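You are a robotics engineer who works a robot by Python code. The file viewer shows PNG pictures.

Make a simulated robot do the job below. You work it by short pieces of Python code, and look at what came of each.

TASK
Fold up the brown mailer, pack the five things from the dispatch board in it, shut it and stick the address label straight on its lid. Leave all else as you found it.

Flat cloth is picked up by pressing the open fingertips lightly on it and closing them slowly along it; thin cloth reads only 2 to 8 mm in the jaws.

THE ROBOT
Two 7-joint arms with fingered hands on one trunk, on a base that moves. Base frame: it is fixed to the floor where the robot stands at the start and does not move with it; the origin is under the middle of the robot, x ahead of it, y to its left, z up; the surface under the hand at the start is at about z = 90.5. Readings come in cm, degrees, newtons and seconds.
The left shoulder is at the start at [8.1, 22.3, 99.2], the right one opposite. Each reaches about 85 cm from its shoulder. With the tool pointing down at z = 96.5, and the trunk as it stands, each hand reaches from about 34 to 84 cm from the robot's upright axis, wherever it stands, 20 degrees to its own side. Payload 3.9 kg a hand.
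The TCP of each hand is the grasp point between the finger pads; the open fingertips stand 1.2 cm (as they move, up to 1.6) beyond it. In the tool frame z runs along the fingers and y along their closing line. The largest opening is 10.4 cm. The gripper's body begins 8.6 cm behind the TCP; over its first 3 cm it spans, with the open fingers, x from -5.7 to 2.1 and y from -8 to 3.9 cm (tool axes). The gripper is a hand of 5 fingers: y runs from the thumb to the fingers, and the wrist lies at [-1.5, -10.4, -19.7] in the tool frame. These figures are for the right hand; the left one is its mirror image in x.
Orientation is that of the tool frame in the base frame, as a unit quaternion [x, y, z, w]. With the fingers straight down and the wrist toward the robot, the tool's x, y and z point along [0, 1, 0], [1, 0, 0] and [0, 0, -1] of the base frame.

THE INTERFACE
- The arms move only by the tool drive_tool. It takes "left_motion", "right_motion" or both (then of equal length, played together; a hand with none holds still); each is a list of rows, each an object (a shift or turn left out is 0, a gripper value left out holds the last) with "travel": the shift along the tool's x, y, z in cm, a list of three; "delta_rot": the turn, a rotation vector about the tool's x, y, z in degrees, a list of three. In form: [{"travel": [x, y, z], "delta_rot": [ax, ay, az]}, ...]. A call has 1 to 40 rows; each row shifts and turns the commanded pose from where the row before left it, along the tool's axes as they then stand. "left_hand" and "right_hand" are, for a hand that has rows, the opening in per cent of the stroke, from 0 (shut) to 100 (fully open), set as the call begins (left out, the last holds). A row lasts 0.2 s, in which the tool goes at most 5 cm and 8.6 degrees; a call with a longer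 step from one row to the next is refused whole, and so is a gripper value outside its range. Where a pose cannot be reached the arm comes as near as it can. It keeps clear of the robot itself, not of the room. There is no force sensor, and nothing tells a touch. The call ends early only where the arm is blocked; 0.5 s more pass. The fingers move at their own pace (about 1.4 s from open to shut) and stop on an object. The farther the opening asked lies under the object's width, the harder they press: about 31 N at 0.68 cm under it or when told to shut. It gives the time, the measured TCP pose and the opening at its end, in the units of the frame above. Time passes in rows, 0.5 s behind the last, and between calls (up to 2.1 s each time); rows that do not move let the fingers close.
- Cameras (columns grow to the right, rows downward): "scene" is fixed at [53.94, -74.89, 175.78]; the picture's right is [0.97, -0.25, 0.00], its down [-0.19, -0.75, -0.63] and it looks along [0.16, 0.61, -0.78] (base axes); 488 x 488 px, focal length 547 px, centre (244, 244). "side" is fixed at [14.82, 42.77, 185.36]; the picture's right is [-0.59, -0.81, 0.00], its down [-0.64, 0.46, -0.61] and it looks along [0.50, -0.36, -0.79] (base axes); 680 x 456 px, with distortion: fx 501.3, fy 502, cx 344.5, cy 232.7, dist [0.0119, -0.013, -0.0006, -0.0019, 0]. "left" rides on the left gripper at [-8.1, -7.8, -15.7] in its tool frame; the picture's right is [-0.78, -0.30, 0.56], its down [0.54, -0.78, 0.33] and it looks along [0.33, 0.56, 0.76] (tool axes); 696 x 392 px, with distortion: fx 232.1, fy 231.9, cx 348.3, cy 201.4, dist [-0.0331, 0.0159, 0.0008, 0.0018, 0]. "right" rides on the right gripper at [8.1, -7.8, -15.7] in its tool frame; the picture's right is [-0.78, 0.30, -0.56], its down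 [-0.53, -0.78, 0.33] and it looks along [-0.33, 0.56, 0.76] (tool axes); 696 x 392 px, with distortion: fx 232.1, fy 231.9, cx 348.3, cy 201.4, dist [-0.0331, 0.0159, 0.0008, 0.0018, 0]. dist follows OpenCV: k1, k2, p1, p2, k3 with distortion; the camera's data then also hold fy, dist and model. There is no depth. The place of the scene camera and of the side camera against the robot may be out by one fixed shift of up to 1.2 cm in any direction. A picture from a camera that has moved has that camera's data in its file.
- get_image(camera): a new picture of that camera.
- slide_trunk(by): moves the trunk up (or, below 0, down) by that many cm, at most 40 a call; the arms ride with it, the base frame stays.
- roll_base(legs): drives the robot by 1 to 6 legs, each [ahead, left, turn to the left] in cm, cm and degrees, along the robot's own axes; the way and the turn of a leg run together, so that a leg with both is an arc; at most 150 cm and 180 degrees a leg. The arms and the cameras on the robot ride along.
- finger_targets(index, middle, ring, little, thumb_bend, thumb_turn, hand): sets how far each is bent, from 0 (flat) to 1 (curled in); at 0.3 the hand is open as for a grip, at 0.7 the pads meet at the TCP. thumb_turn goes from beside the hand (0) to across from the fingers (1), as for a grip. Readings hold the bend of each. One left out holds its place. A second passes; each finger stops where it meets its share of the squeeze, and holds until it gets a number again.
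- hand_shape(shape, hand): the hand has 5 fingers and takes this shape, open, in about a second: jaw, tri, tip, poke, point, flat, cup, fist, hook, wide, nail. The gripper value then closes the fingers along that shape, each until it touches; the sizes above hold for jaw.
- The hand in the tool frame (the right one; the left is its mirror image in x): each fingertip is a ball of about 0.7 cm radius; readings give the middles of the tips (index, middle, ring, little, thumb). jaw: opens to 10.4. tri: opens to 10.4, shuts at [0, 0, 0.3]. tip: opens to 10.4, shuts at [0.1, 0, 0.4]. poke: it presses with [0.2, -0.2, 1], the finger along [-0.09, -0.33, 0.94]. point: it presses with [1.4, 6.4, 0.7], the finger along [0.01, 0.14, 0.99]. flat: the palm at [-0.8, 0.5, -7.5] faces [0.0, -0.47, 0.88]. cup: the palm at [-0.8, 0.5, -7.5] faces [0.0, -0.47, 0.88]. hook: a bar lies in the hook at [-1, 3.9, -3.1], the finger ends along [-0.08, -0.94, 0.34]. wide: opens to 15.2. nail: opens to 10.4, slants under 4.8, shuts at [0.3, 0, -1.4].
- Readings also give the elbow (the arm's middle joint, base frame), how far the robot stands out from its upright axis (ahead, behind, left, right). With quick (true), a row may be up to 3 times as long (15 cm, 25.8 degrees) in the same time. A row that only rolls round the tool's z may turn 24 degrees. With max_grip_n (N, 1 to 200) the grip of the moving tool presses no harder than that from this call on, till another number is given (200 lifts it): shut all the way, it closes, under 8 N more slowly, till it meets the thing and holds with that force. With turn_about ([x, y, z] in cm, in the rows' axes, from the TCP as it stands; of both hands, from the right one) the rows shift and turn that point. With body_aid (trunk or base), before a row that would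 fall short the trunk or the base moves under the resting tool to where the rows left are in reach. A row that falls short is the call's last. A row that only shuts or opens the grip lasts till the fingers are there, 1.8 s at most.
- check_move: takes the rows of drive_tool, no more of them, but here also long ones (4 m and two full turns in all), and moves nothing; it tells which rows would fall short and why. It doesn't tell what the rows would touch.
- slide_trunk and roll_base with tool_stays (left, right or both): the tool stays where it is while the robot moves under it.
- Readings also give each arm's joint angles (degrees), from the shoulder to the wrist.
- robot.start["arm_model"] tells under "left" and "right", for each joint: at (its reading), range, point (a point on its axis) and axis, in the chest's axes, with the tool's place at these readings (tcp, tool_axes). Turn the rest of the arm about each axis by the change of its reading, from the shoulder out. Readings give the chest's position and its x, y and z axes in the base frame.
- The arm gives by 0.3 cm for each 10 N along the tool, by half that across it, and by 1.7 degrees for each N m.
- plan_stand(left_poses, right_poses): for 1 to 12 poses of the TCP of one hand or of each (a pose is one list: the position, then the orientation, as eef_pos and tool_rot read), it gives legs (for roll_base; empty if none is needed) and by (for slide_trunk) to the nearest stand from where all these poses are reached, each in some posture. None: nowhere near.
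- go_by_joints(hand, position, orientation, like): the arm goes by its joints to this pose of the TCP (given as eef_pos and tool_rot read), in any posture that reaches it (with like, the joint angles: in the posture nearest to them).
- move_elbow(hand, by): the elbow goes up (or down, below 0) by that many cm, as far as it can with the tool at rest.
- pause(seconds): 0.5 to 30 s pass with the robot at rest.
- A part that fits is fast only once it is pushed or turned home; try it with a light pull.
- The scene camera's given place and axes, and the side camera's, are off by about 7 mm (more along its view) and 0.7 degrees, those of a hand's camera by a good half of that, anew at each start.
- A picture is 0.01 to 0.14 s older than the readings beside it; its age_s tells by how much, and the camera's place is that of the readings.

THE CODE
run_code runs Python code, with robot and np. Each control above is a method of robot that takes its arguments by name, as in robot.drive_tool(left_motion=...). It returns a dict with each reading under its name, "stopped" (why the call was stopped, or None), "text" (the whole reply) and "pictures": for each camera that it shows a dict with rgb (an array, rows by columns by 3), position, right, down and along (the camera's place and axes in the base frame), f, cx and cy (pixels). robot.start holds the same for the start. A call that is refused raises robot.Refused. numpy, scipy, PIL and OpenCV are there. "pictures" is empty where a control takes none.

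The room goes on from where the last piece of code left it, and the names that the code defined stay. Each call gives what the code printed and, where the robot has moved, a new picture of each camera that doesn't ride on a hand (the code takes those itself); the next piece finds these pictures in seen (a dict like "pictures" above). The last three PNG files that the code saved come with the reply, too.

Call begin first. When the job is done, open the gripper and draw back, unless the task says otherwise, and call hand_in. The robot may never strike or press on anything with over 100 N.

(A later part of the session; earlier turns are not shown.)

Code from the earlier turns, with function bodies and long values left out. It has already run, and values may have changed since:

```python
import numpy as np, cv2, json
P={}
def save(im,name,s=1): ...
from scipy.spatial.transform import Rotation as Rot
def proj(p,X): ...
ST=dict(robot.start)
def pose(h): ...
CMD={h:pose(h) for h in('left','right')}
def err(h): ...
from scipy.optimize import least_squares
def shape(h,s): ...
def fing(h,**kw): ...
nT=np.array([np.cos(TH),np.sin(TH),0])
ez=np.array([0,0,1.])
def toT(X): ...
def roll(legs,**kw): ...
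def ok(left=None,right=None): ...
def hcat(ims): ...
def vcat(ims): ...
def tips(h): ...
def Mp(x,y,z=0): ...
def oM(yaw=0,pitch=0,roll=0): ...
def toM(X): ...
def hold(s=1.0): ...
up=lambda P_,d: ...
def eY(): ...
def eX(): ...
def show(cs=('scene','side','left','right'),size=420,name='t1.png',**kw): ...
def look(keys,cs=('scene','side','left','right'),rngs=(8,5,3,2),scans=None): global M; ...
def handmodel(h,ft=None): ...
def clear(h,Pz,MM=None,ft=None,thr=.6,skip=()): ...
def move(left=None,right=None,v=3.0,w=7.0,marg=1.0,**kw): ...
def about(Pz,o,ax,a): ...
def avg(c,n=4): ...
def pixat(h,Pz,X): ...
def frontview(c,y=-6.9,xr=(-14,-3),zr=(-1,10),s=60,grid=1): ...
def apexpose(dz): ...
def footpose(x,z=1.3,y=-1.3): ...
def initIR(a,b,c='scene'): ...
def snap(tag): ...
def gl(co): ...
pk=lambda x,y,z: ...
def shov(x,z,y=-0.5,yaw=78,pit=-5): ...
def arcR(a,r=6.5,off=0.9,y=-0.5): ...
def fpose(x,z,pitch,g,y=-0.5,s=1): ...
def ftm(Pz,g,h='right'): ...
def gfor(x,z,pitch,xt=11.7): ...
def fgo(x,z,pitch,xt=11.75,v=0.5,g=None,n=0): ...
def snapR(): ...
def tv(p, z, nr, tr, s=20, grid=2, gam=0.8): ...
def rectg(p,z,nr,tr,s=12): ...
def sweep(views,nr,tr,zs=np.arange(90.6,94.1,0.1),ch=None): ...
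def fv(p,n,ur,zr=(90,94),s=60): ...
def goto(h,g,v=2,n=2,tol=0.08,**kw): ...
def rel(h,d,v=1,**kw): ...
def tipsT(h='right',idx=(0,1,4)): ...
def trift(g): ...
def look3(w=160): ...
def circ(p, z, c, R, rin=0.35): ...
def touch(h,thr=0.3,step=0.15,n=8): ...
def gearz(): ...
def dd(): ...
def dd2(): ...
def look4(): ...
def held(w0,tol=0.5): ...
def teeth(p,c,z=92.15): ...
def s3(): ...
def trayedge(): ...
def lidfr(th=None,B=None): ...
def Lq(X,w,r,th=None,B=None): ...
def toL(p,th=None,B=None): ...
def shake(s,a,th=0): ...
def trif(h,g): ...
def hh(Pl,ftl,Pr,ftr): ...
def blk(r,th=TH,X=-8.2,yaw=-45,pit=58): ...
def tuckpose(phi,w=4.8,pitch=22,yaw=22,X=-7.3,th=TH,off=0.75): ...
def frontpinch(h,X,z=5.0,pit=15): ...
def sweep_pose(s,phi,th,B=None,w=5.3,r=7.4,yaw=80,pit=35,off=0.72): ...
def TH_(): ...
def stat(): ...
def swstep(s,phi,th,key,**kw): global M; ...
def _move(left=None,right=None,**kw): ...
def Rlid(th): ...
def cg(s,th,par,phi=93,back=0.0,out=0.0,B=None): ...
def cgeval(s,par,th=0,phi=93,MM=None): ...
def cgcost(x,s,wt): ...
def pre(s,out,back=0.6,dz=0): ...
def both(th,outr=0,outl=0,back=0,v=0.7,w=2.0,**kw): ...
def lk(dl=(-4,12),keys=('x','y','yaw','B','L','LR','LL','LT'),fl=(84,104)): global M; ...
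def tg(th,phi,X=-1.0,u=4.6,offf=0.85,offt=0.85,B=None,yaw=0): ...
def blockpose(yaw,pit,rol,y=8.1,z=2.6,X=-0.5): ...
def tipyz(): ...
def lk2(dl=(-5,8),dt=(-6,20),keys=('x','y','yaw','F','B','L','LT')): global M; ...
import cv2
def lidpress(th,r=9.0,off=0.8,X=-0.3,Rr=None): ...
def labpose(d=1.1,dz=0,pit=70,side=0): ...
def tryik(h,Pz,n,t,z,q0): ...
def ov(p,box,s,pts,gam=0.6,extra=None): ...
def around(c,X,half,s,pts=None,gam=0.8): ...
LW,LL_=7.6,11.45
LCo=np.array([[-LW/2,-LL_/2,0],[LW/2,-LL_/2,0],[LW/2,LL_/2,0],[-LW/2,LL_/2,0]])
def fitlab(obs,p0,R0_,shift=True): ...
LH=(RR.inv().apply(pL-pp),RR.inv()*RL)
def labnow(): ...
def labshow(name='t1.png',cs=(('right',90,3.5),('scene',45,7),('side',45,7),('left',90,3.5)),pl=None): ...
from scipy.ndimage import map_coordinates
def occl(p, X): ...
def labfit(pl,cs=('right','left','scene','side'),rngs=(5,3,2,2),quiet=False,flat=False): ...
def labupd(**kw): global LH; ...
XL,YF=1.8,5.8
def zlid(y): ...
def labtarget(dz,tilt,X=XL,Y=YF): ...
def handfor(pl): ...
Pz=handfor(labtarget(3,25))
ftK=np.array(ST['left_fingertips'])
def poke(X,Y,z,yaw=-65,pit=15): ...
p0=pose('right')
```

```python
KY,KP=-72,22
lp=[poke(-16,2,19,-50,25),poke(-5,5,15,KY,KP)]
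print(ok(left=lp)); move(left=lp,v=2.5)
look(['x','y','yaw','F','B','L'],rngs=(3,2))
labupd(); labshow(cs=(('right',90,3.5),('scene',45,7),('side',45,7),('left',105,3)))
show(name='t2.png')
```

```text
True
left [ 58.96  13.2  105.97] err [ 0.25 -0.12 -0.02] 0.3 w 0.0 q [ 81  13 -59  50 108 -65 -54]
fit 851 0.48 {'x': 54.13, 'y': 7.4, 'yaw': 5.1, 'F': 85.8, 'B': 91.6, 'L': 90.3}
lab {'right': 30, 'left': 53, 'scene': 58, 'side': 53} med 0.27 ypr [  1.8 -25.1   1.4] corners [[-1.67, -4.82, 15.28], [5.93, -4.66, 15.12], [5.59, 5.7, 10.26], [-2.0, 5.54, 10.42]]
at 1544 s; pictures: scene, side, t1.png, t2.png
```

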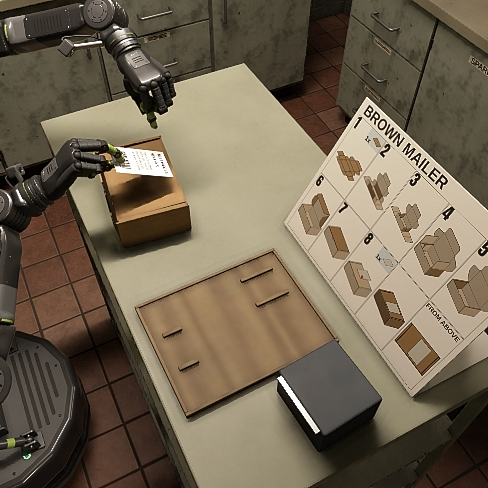

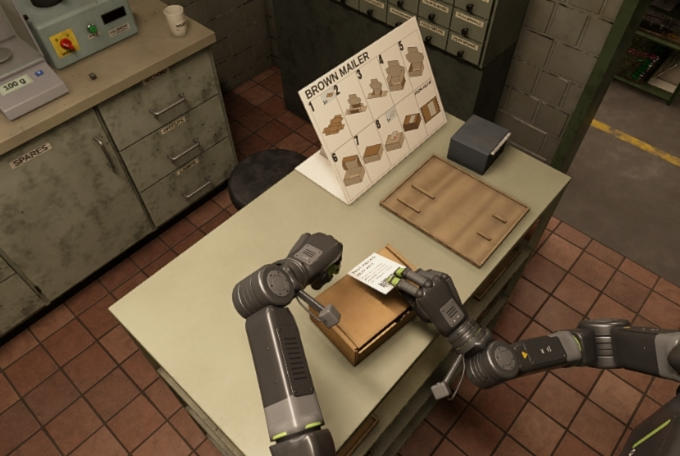

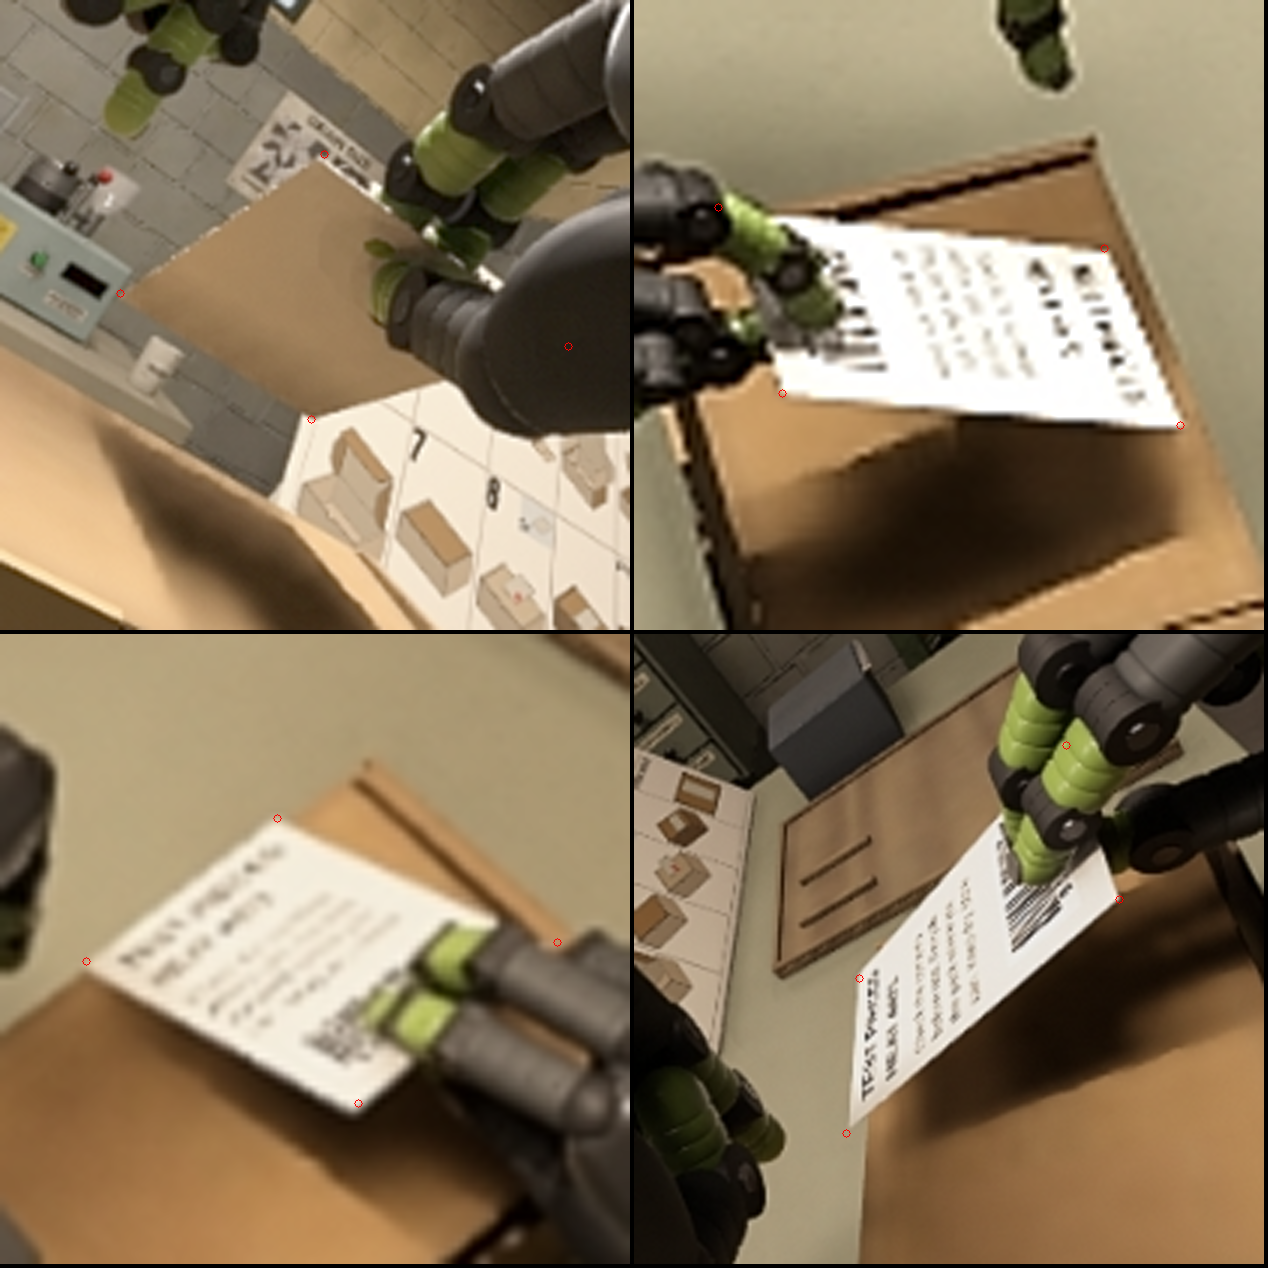

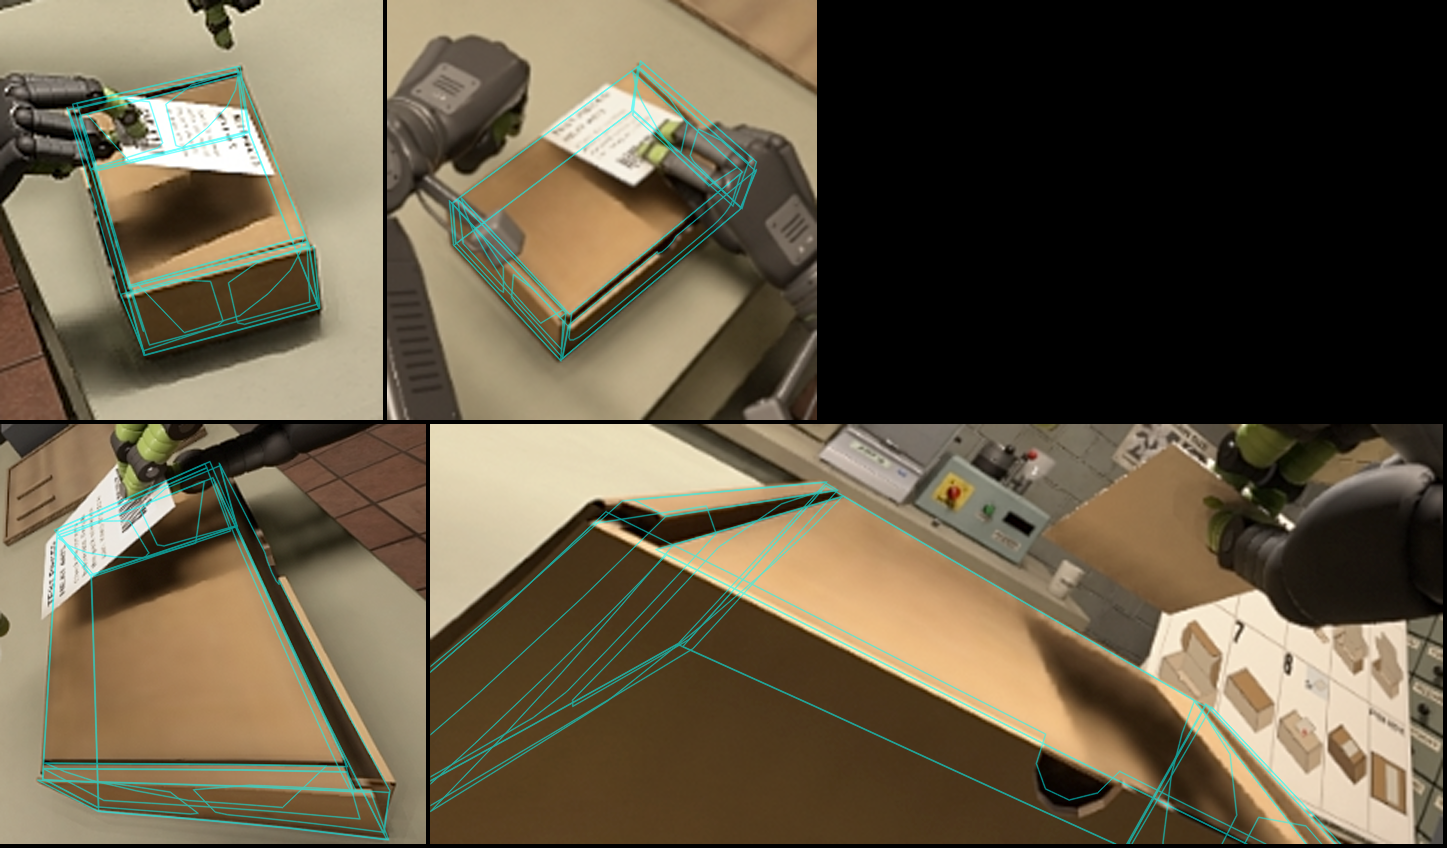

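```python
YF=5.72
print(goto('right',handfor(labtarget(0.7,23)),v=0.6))
labupd()
print(goto('right',handfor(labtarget(0.5,23)),v=0.4))
labupd(); labshow(cs=(('right',90,3.5),('scene',45,7),('side',45,7),('left',105,3)))
print(zlid(YF))
```

```text
[0.03 0.05 0.06]
lab {'right': 43, 'left': 53, 'scene': 58, 'side': 49} med 0.5 ypr [ -0.7 -23.5  -0.9] corners [[-2.15, -4.57, 12.49], [5.45, -4.62, 12.6], [5.59, 5.88, 8.05], [-2.01, 5.93, 7.93]]
[-0.06 -0.02 -0.04]
lab {'right': 49, 'left': 54, 'scene': 58, 'side': 51} med 0.29 ypr [  0.  -23.3  -0.5] corners [[-2.0, -4.89, 12.62], [5.6, -4.85, 12.68], [5.59, 5.66, 8.15], [-2.01, 5.63, 8.09]]
7.412100661114773
at 1547 s; pictures: scene, side, t1.png
```

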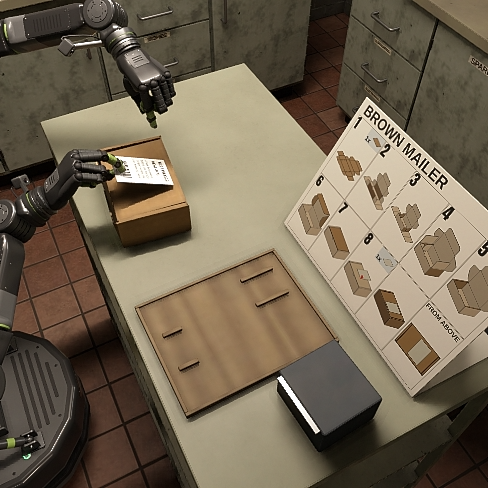

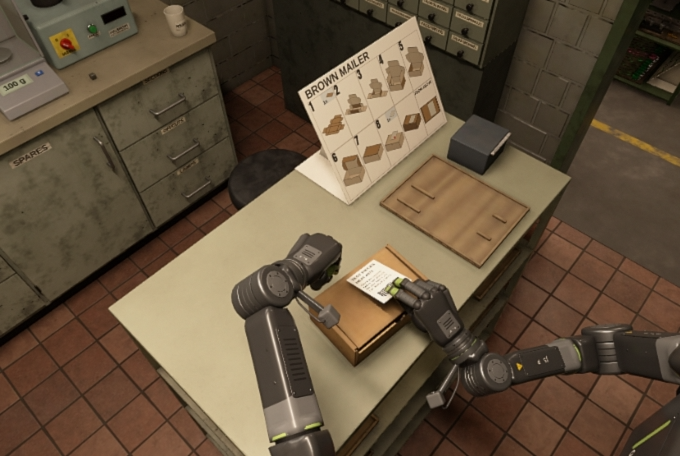

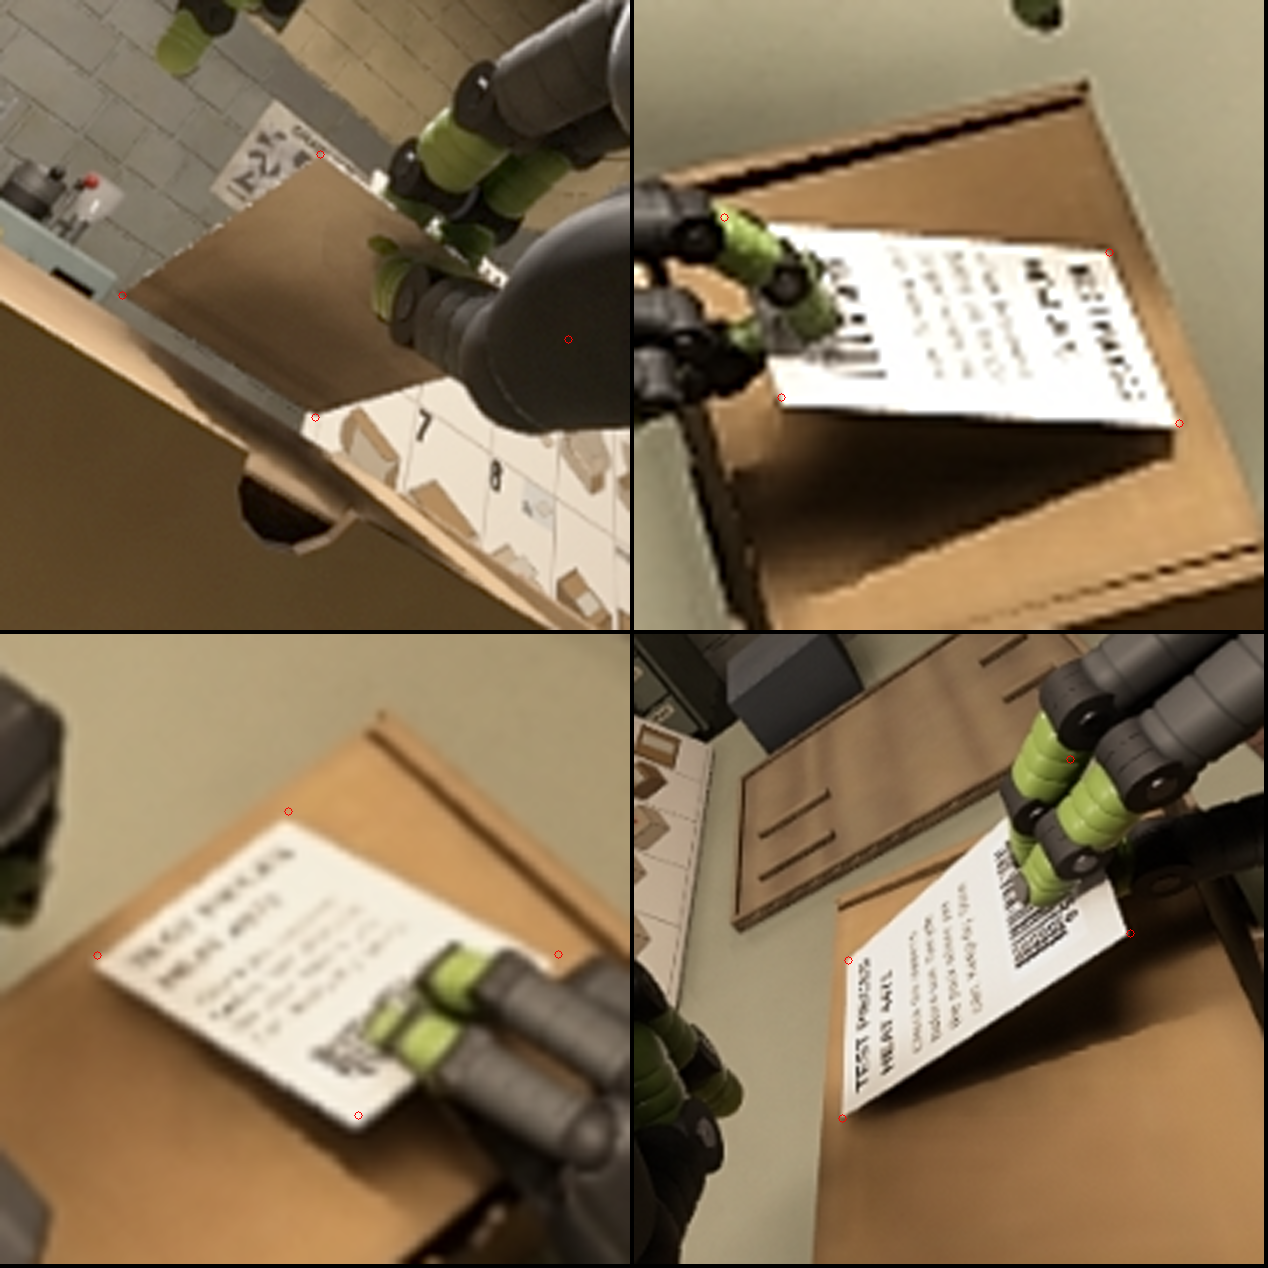

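```python
rel('right',-ez*0.72+eY()*0.05,v=0.2)
labupd(); print(clear('right',pose('right'),thr=2.5))
def arc(t0,t1,dp):
    d=-ez*10.3*(np.sin(np.radians(t0))-np.sin(np.radians(t1)))-eY()*10.3*(np.cos(np.radians(t1))-np.cos(np.radians(t0)))
    g=CMD['right'][0]+CMD['right'][1].apply([0,0,0.35])
    Pz=about(CMD['right'],g,eX(),-dp)
    return (Pz[0]+d,Pz[1])
for t1,dp in ((18,0),(17,3),(15,6),(13,10)):
    Pz=arc(23.3,t1,dp); print(t1,dp,round(np.degrees(np.arccos(-Pz[1].apply([0,0,1])[2])),1),clear('right',Pz,thr=2.5))
```

```text
lab {'right': 50, 'left': 54, 'scene': 56, 'side': 52} med 0.48 ypr [  0.1 -23.2  -0.3] corners [[-2.09, -4.79, 11.94], [5.51, -4.76, 11.97], [5.49, 5.76, 7.45], [-2.11, 5.73, 7.42]]
{'F': ('thumb1', 1.4), 'L': ('thumb1', 1.8), 'LT': ('thumb1', 1.9)}
18 0 75.3 {'F': ('thumb1', 0.5), 'L': ('thumb1', 0.9), 'LT': ('thumb1', 0.9)}
17 3 72.3 {'F': ('thumb1', 0.6), 'L': ('thumb1', 0.9), 'LT': ('thumb1', 0.9)}
15 6 69.3 {'F': ('thumb1', 0.3), 'L': ('thumb1', 0.7), 'LT': ('thumb1', 0.8)}
13 10 65.3 {'F': ('thumb1', 0.2), 'L': ('thumb1', 0.7), 'LT': ('thumb1', 0.7)}
at 1548 s; pictures: scene, side
```

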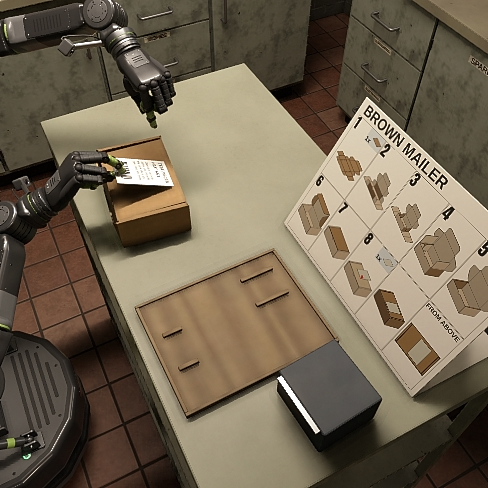

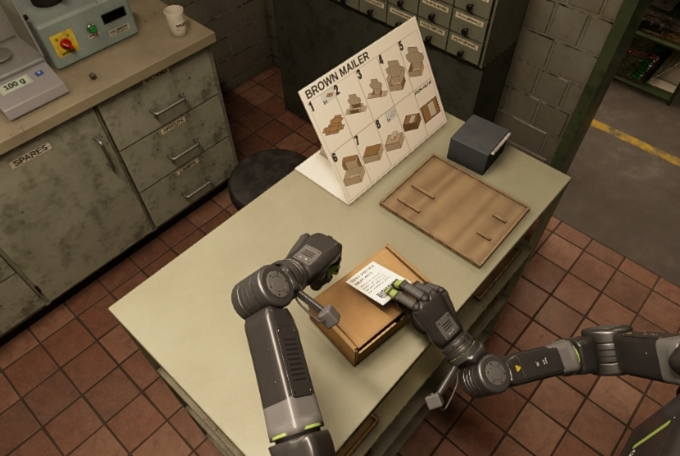

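```python
move(right=arc(23.2,18,4),v=0.25,w=1.5,quiet=True)
pp,RR=pose('right'); pl=labtarget(0,18); LH=(RR.inv().apply(pl[0]-pp),RR.inv()*pl[1])
labupd(rngs=(6,4,3,2)); print(clear('right',pose('right'),thr=1.5))
pL,RL=labnow()
ball=pL+RL.apply([0,LL_/2-0.9,0.72]); bm=toM(ball); print(bm)
Pk=poke(*bm,KY,KP); print(hh(Pk,ftK,pose('right'),None))
move(left=up(Pk,3),v=1.5,quiet=True)
print(goto('left',up(Pk,0.7),v=1))
print(toM(tips('left'))[0])
for c in ('right','scene','side','left'): avg(c,2)
labshow(cs=(('right',90,3.5),('scene',45,7),('side',45,7),('left',105,3)))
```

```text
lab {'right': 33, 'left': 47, 'scene': 58, 'side': 55} med 0.56 ypr [  1.  -18.3   2. ] corners [[-2.04, -5.24, 11.08], [5.55, -5.19, 10.83], [5.37, 5.68, 7.24], [-2.23, 5.63, 7.48]]
{'F': ('thumb1', 0.8), 'L': ('thumb1', 1.1), 'LT': ('thumb1', 1.2)}
[1.60685359 5.02955386 8.32706853]
(4.4, 'thumb1', 'idx2')
[-0.2  -0.01  0.22]
[1.07906444 4.77258978 9.11685463]
at 1554 s; pictures: scene, side, t1.png
```

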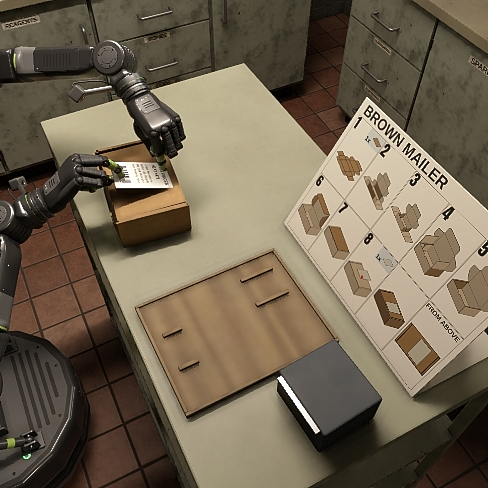

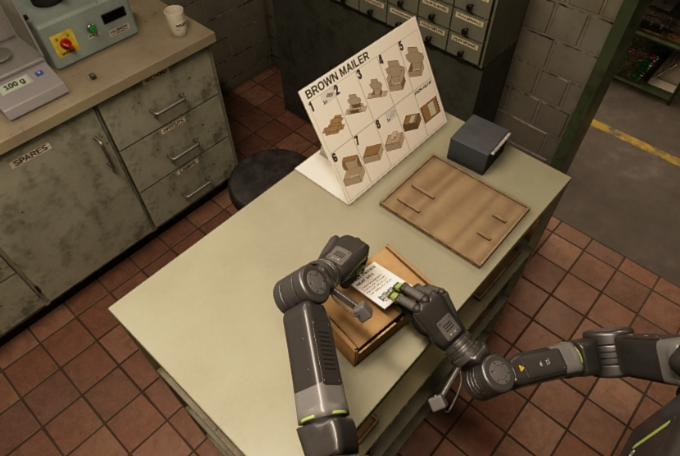

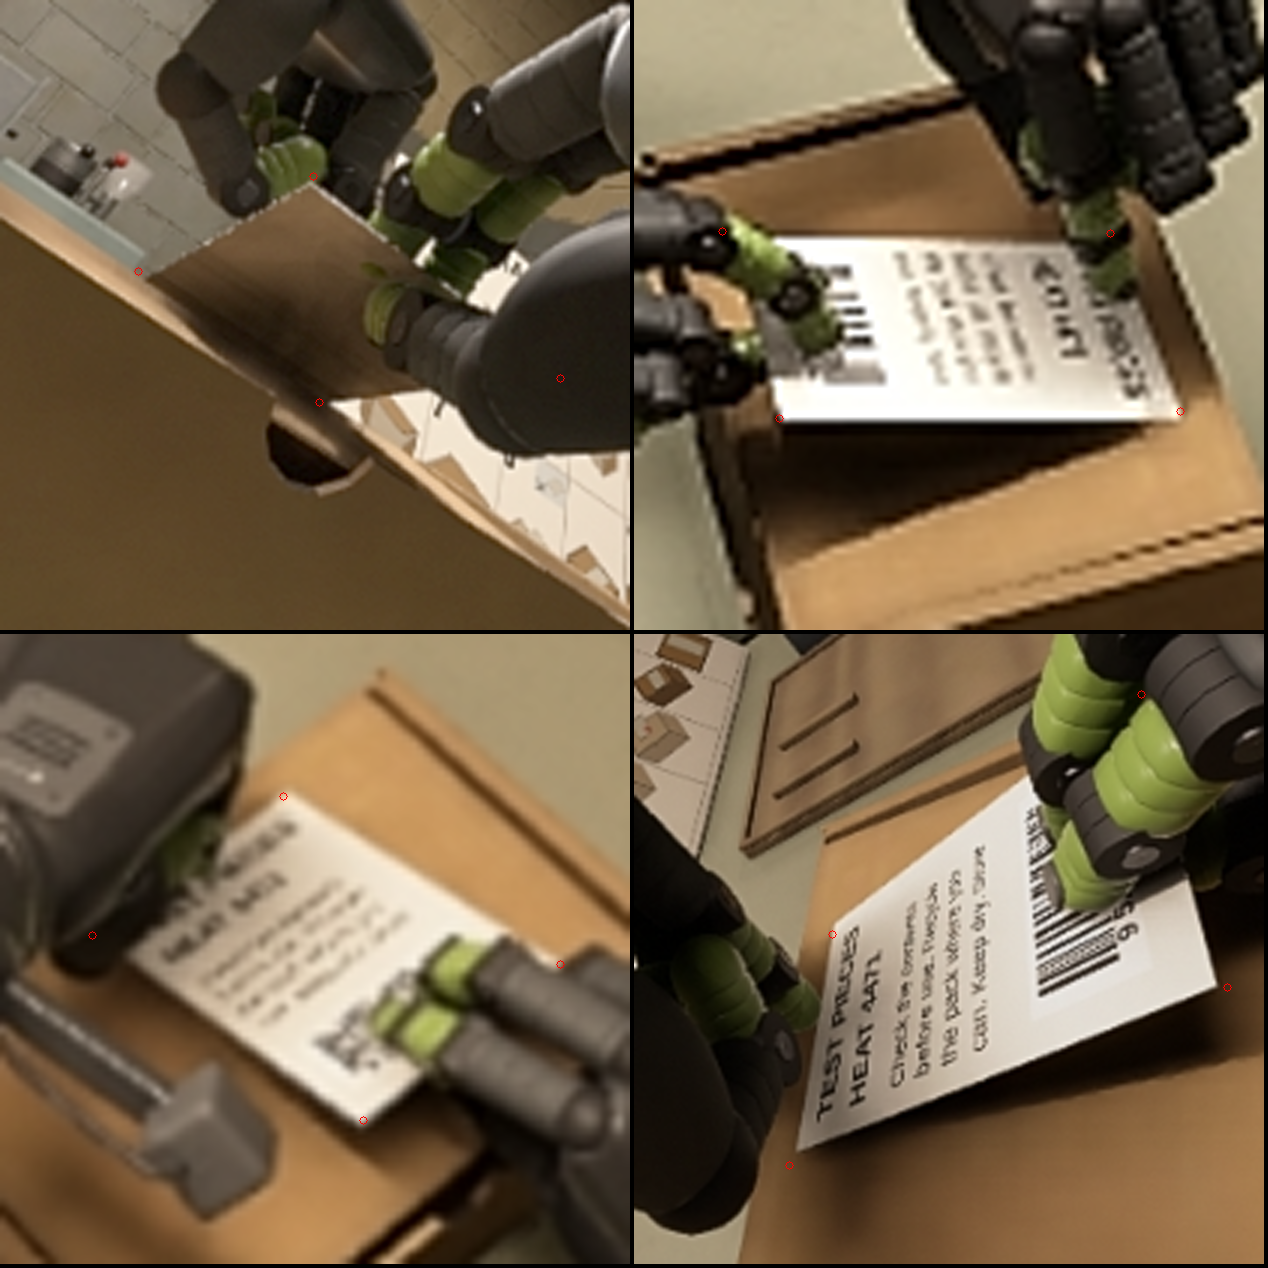

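```python
labupd(rngs=(6,4,3,2,2))
pL,RL=labnow()
ftK=np.array(ST['left_fingertips'])
ball=pL+RL.apply([0,LL_/2-0.9,0.72]); d=ball-tips('left')[0]; print(toM(ball),d)
rel('left',[d[0],d[1],0],v=0.5)
e0=err('left')[0][2]
for i in range(9):
    rel('left',[0,0,-0.15],v=0.4)
    z=toM(tips('left'))[0][2]; e=err('left')[0][2]; print(round(e-e0,2),round(z,2),round(toM(CMD['left'][0]+CMD['left'][1].apply(ftK[0]))[2]+e0,2),ST['left_bend'][0])
    if toM(CMD['left'][0]+CMD['left'][1].apply(ftK[0]))[2]+e0<toM(ball)[2]-0.2: break
labupd(); labshow(cs=(('right',90,3.5),('scene',45,7),('side',45,7),('left',105,3)))
```

```text
lab {'right': 31, 'left': 39, 'scene': 51, 'side': 26} med 0.25 ypr [ -0.6 -18.7   0.5] corners [[-2.11, -5.29, 11.01], [5.49, -5.39, 10.95], [5.6, 5.46, 7.28], [-2.0, 5.56, 7.34]]
[1.8017072  4.88733481 8.2787411 ] [ 0.17856396 -0.70957304 -0.83811353]
-0.05 8.94 8.99 0.71
0.0 8.84 8.84 0.71
-0.03 8.66 8.69 0.71
-0.11 8.43 8.54 0.71
-0.21 8.18 8.39 0.71
-0.01 8.23 8.24 0.71
-0.05 8.04 8.09 0.71
0.23 8.3 7.94 0.71
lab {'right': 36, 'left': 35, 'scene': 47, 'side': 24} med 0.3 ypr [ -0.6 -18.5   0.2] corners [[-2.14, -5.36, 10.98], [5.46, -5.45, 10.96], [5.58, 5.41, 7.33], [-2.02, 5.5, 7.35]]
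at 1558 s; pictures: scene, side, t1.png
```

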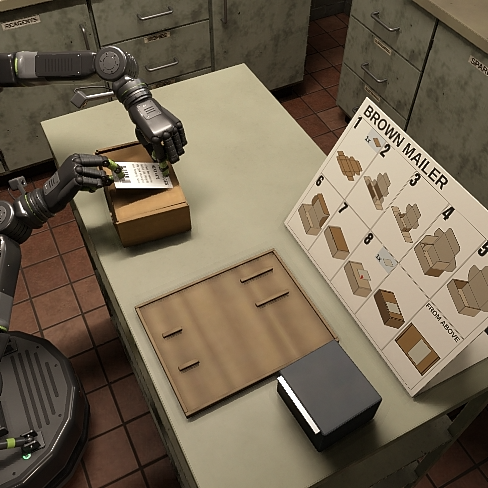

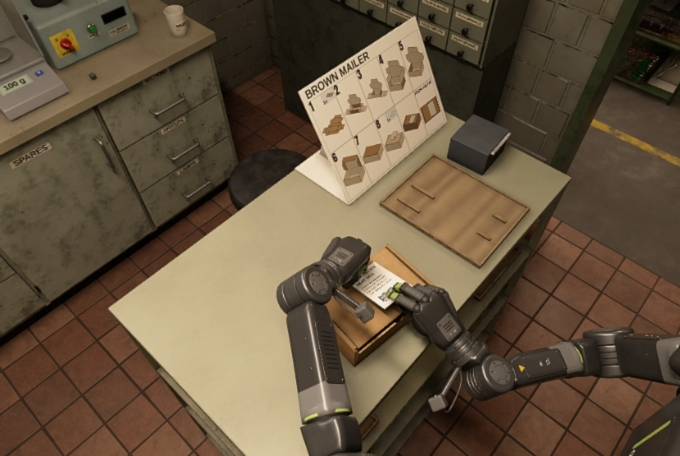

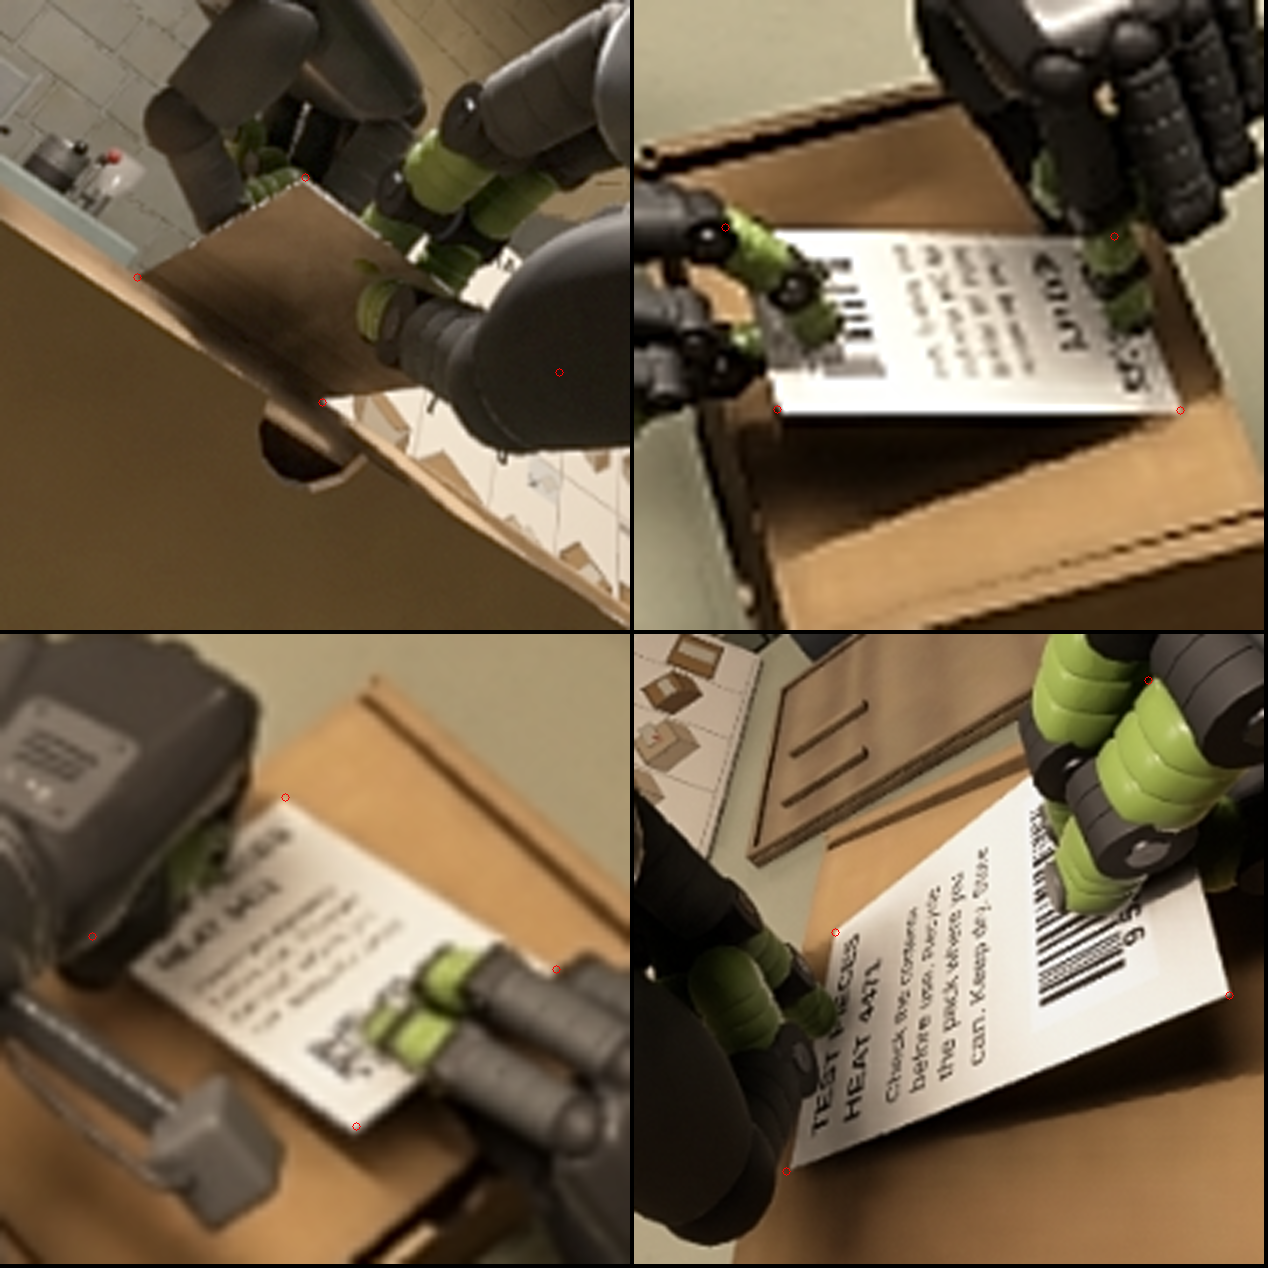

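```python
rel('left',[0,0,0.45],v=0.4)
move(left=(CMD['left'][0]+eY()*0.3,CMD['left'][1]),right=(CMD['right'][0]+eY()*0.33,CMD['right'][1]),v=0.15,quiet=True)
labupd()
rel('left',[0,0,-0.6],v=0.2); hold(0.6)
print(err('left')[0][2]-e0,toM(tips('left'))[0],ST['left_bend'][0])
labupd()
```

```text
lab {'right': 34, 'left': 33, 'scene': 48, 'side': 21} med 0.27 ypr [ -0.9 -18.5   0.2] corners [[-1.98, -4.85, 10.96], [5.62, -4.97, 10.93], [5.79, 5.88, 7.3], [-1.81, 6.01, 7.33]]
0.19 [2.07462423 5.25166323 7.9988707 ] 0.7
lab {'right': 31, 'left': 33, 'scene': 47, 'side': 24} med 0.4 ypr [ -0.7 -17.8   0.5] corners [[-1.92, -4.97, 10.96], [5.68, -5.08, 10.89], [5.81, 5.82, 7.39], [-1.78, 5.93, 7.45]]
at 1562 s; pictures: scene, side
```

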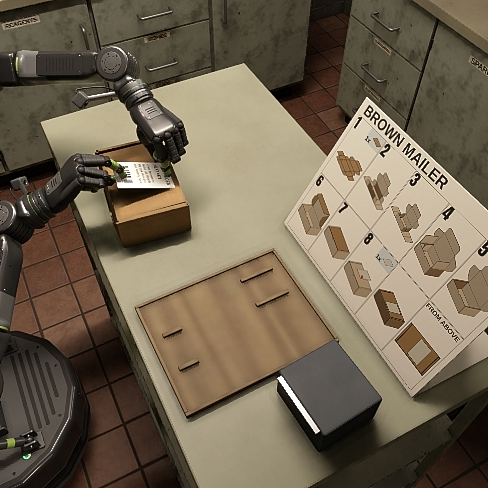

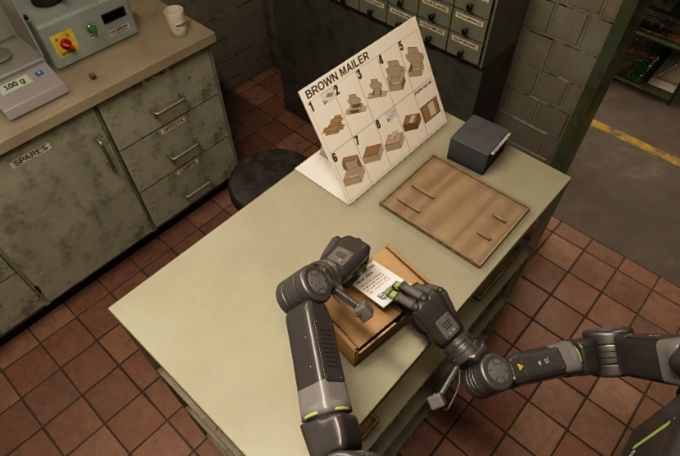

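```python
print(ST['right_bend'])
fing('right',index=0.55,middle=0.55)
print(ST['right_bend'],ST['right_fingertips'],toM(tips('right')).round(2)[[0,1,4]])
labupd(); pl=labnow()
labshow(cs=(('right',90,3.5),('scene',45,7),('side',45,7),('left',105,3)))
print(clear('right',pose('right'),thr=1.5))
```

```text
[0.7, 0.71, 1.0, 1.0, 0.71, 1.0]
[0.6, 0.58, 1.0, 1.0, 0.72, 1.0] [[1.04, 2.04, 0.3], [-0.61, 2.19, 0.41], [-2.5, -0.44, -6.58], [-3.76, -0.54, -7.15], [0.03, -0.59, 0.25]] [[ 0.46 -3.11 12.26]
 [ 2.09 -2.92 12.51]
 [ 1.7  -3.97  9.88]]
lab {'right': 25, 'left': 34, 'scene': 52, 'side': 22} med 0.27 ypr [ -0.1 -18.2   0.8] corners [[-1.87, -4.95, 11.08], [5.72, -5.0, 10.97], [5.75, 5.87, 7.39], [-1.85, 5.92, 7.49]]
{'F': ('thumb1', 0.8), 'L': ('thumb1', 1.1), 'LT': ('thumb1', 1.2)}
at 1564 s; pictures: scene, side, t1.png
```

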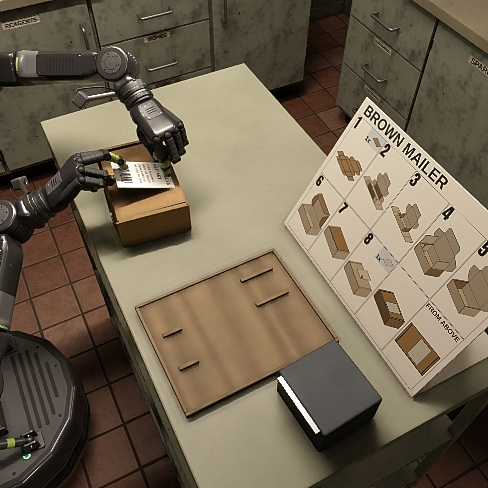

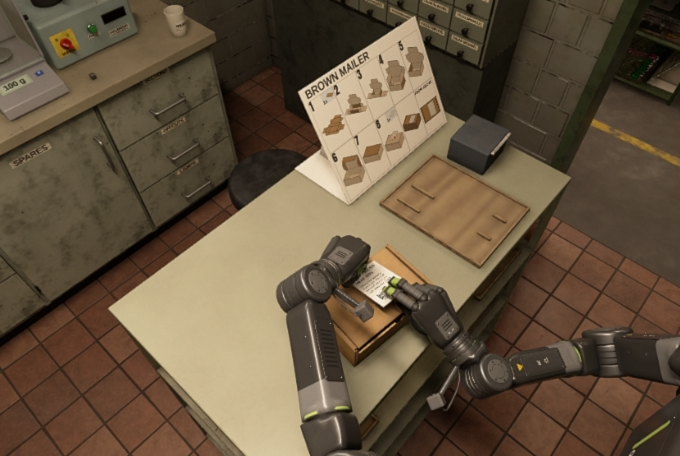

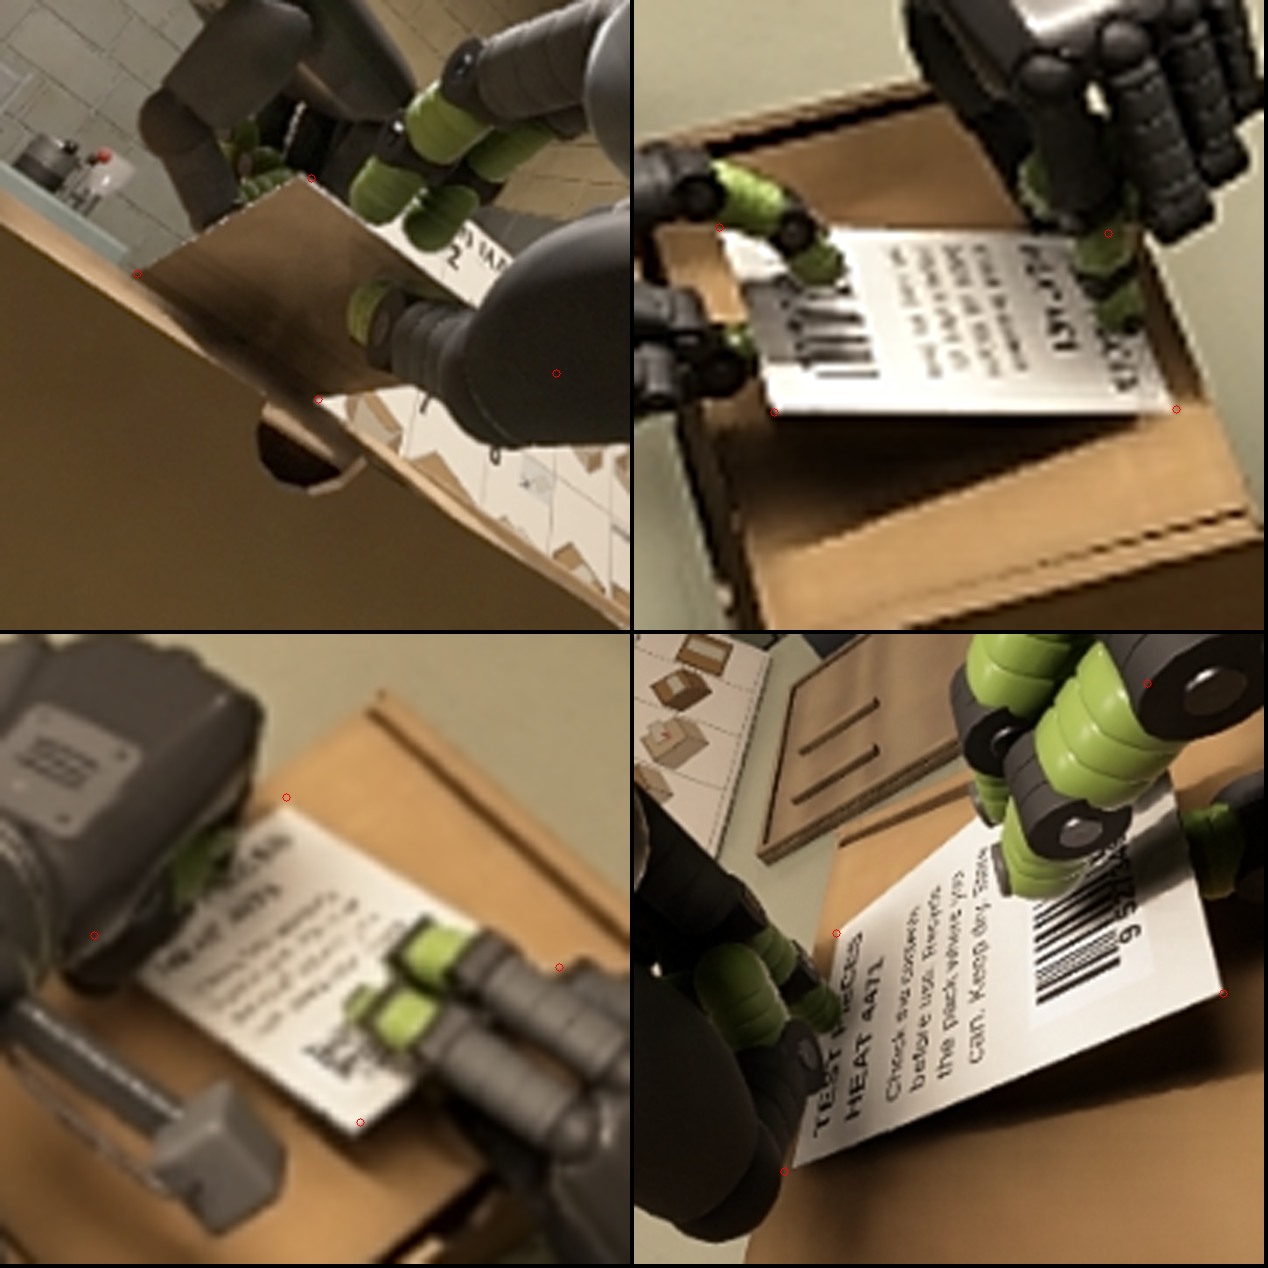

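```python
rel('right',-eY()*1.0-ez*0.35,v=0.2)
rel('right',-eY()*2.4-ez*0.1,v=0.15)
hold(0.5)
for c in ('right','scene','side','left'): avg(c,2)
pl=labtarget(0.03,-2,X=1.9,Y=5.85)
pl=labfit(pl,cs=('scene','side','left'),rngs=(8,5,3,2))
print(err('left')[0][2]-e0,toM(tips('left'))[0],toM(tips('right'))[4])
labshow(cs=(('right',90,3.5),('scene',45,7),('side',45,7),('left',105,3)),pl=pl)
```

```text
lab {'scene': 59, 'side': 26, 'left': 48} med 0.25 ypr [-0.4  2.3  0.5] corners [[-2.03, -5.6, 6.98], [5.57, -5.65, 6.92], [5.65, 5.79, 7.37], [-1.95, 5.84, 7.44]]
0.13 [1.86048822 5.0581187  7.98057532] [ 1.39599797 -7.32695584  9.46927057]
at 1570 s; pictures: scene, side, t1.png
```

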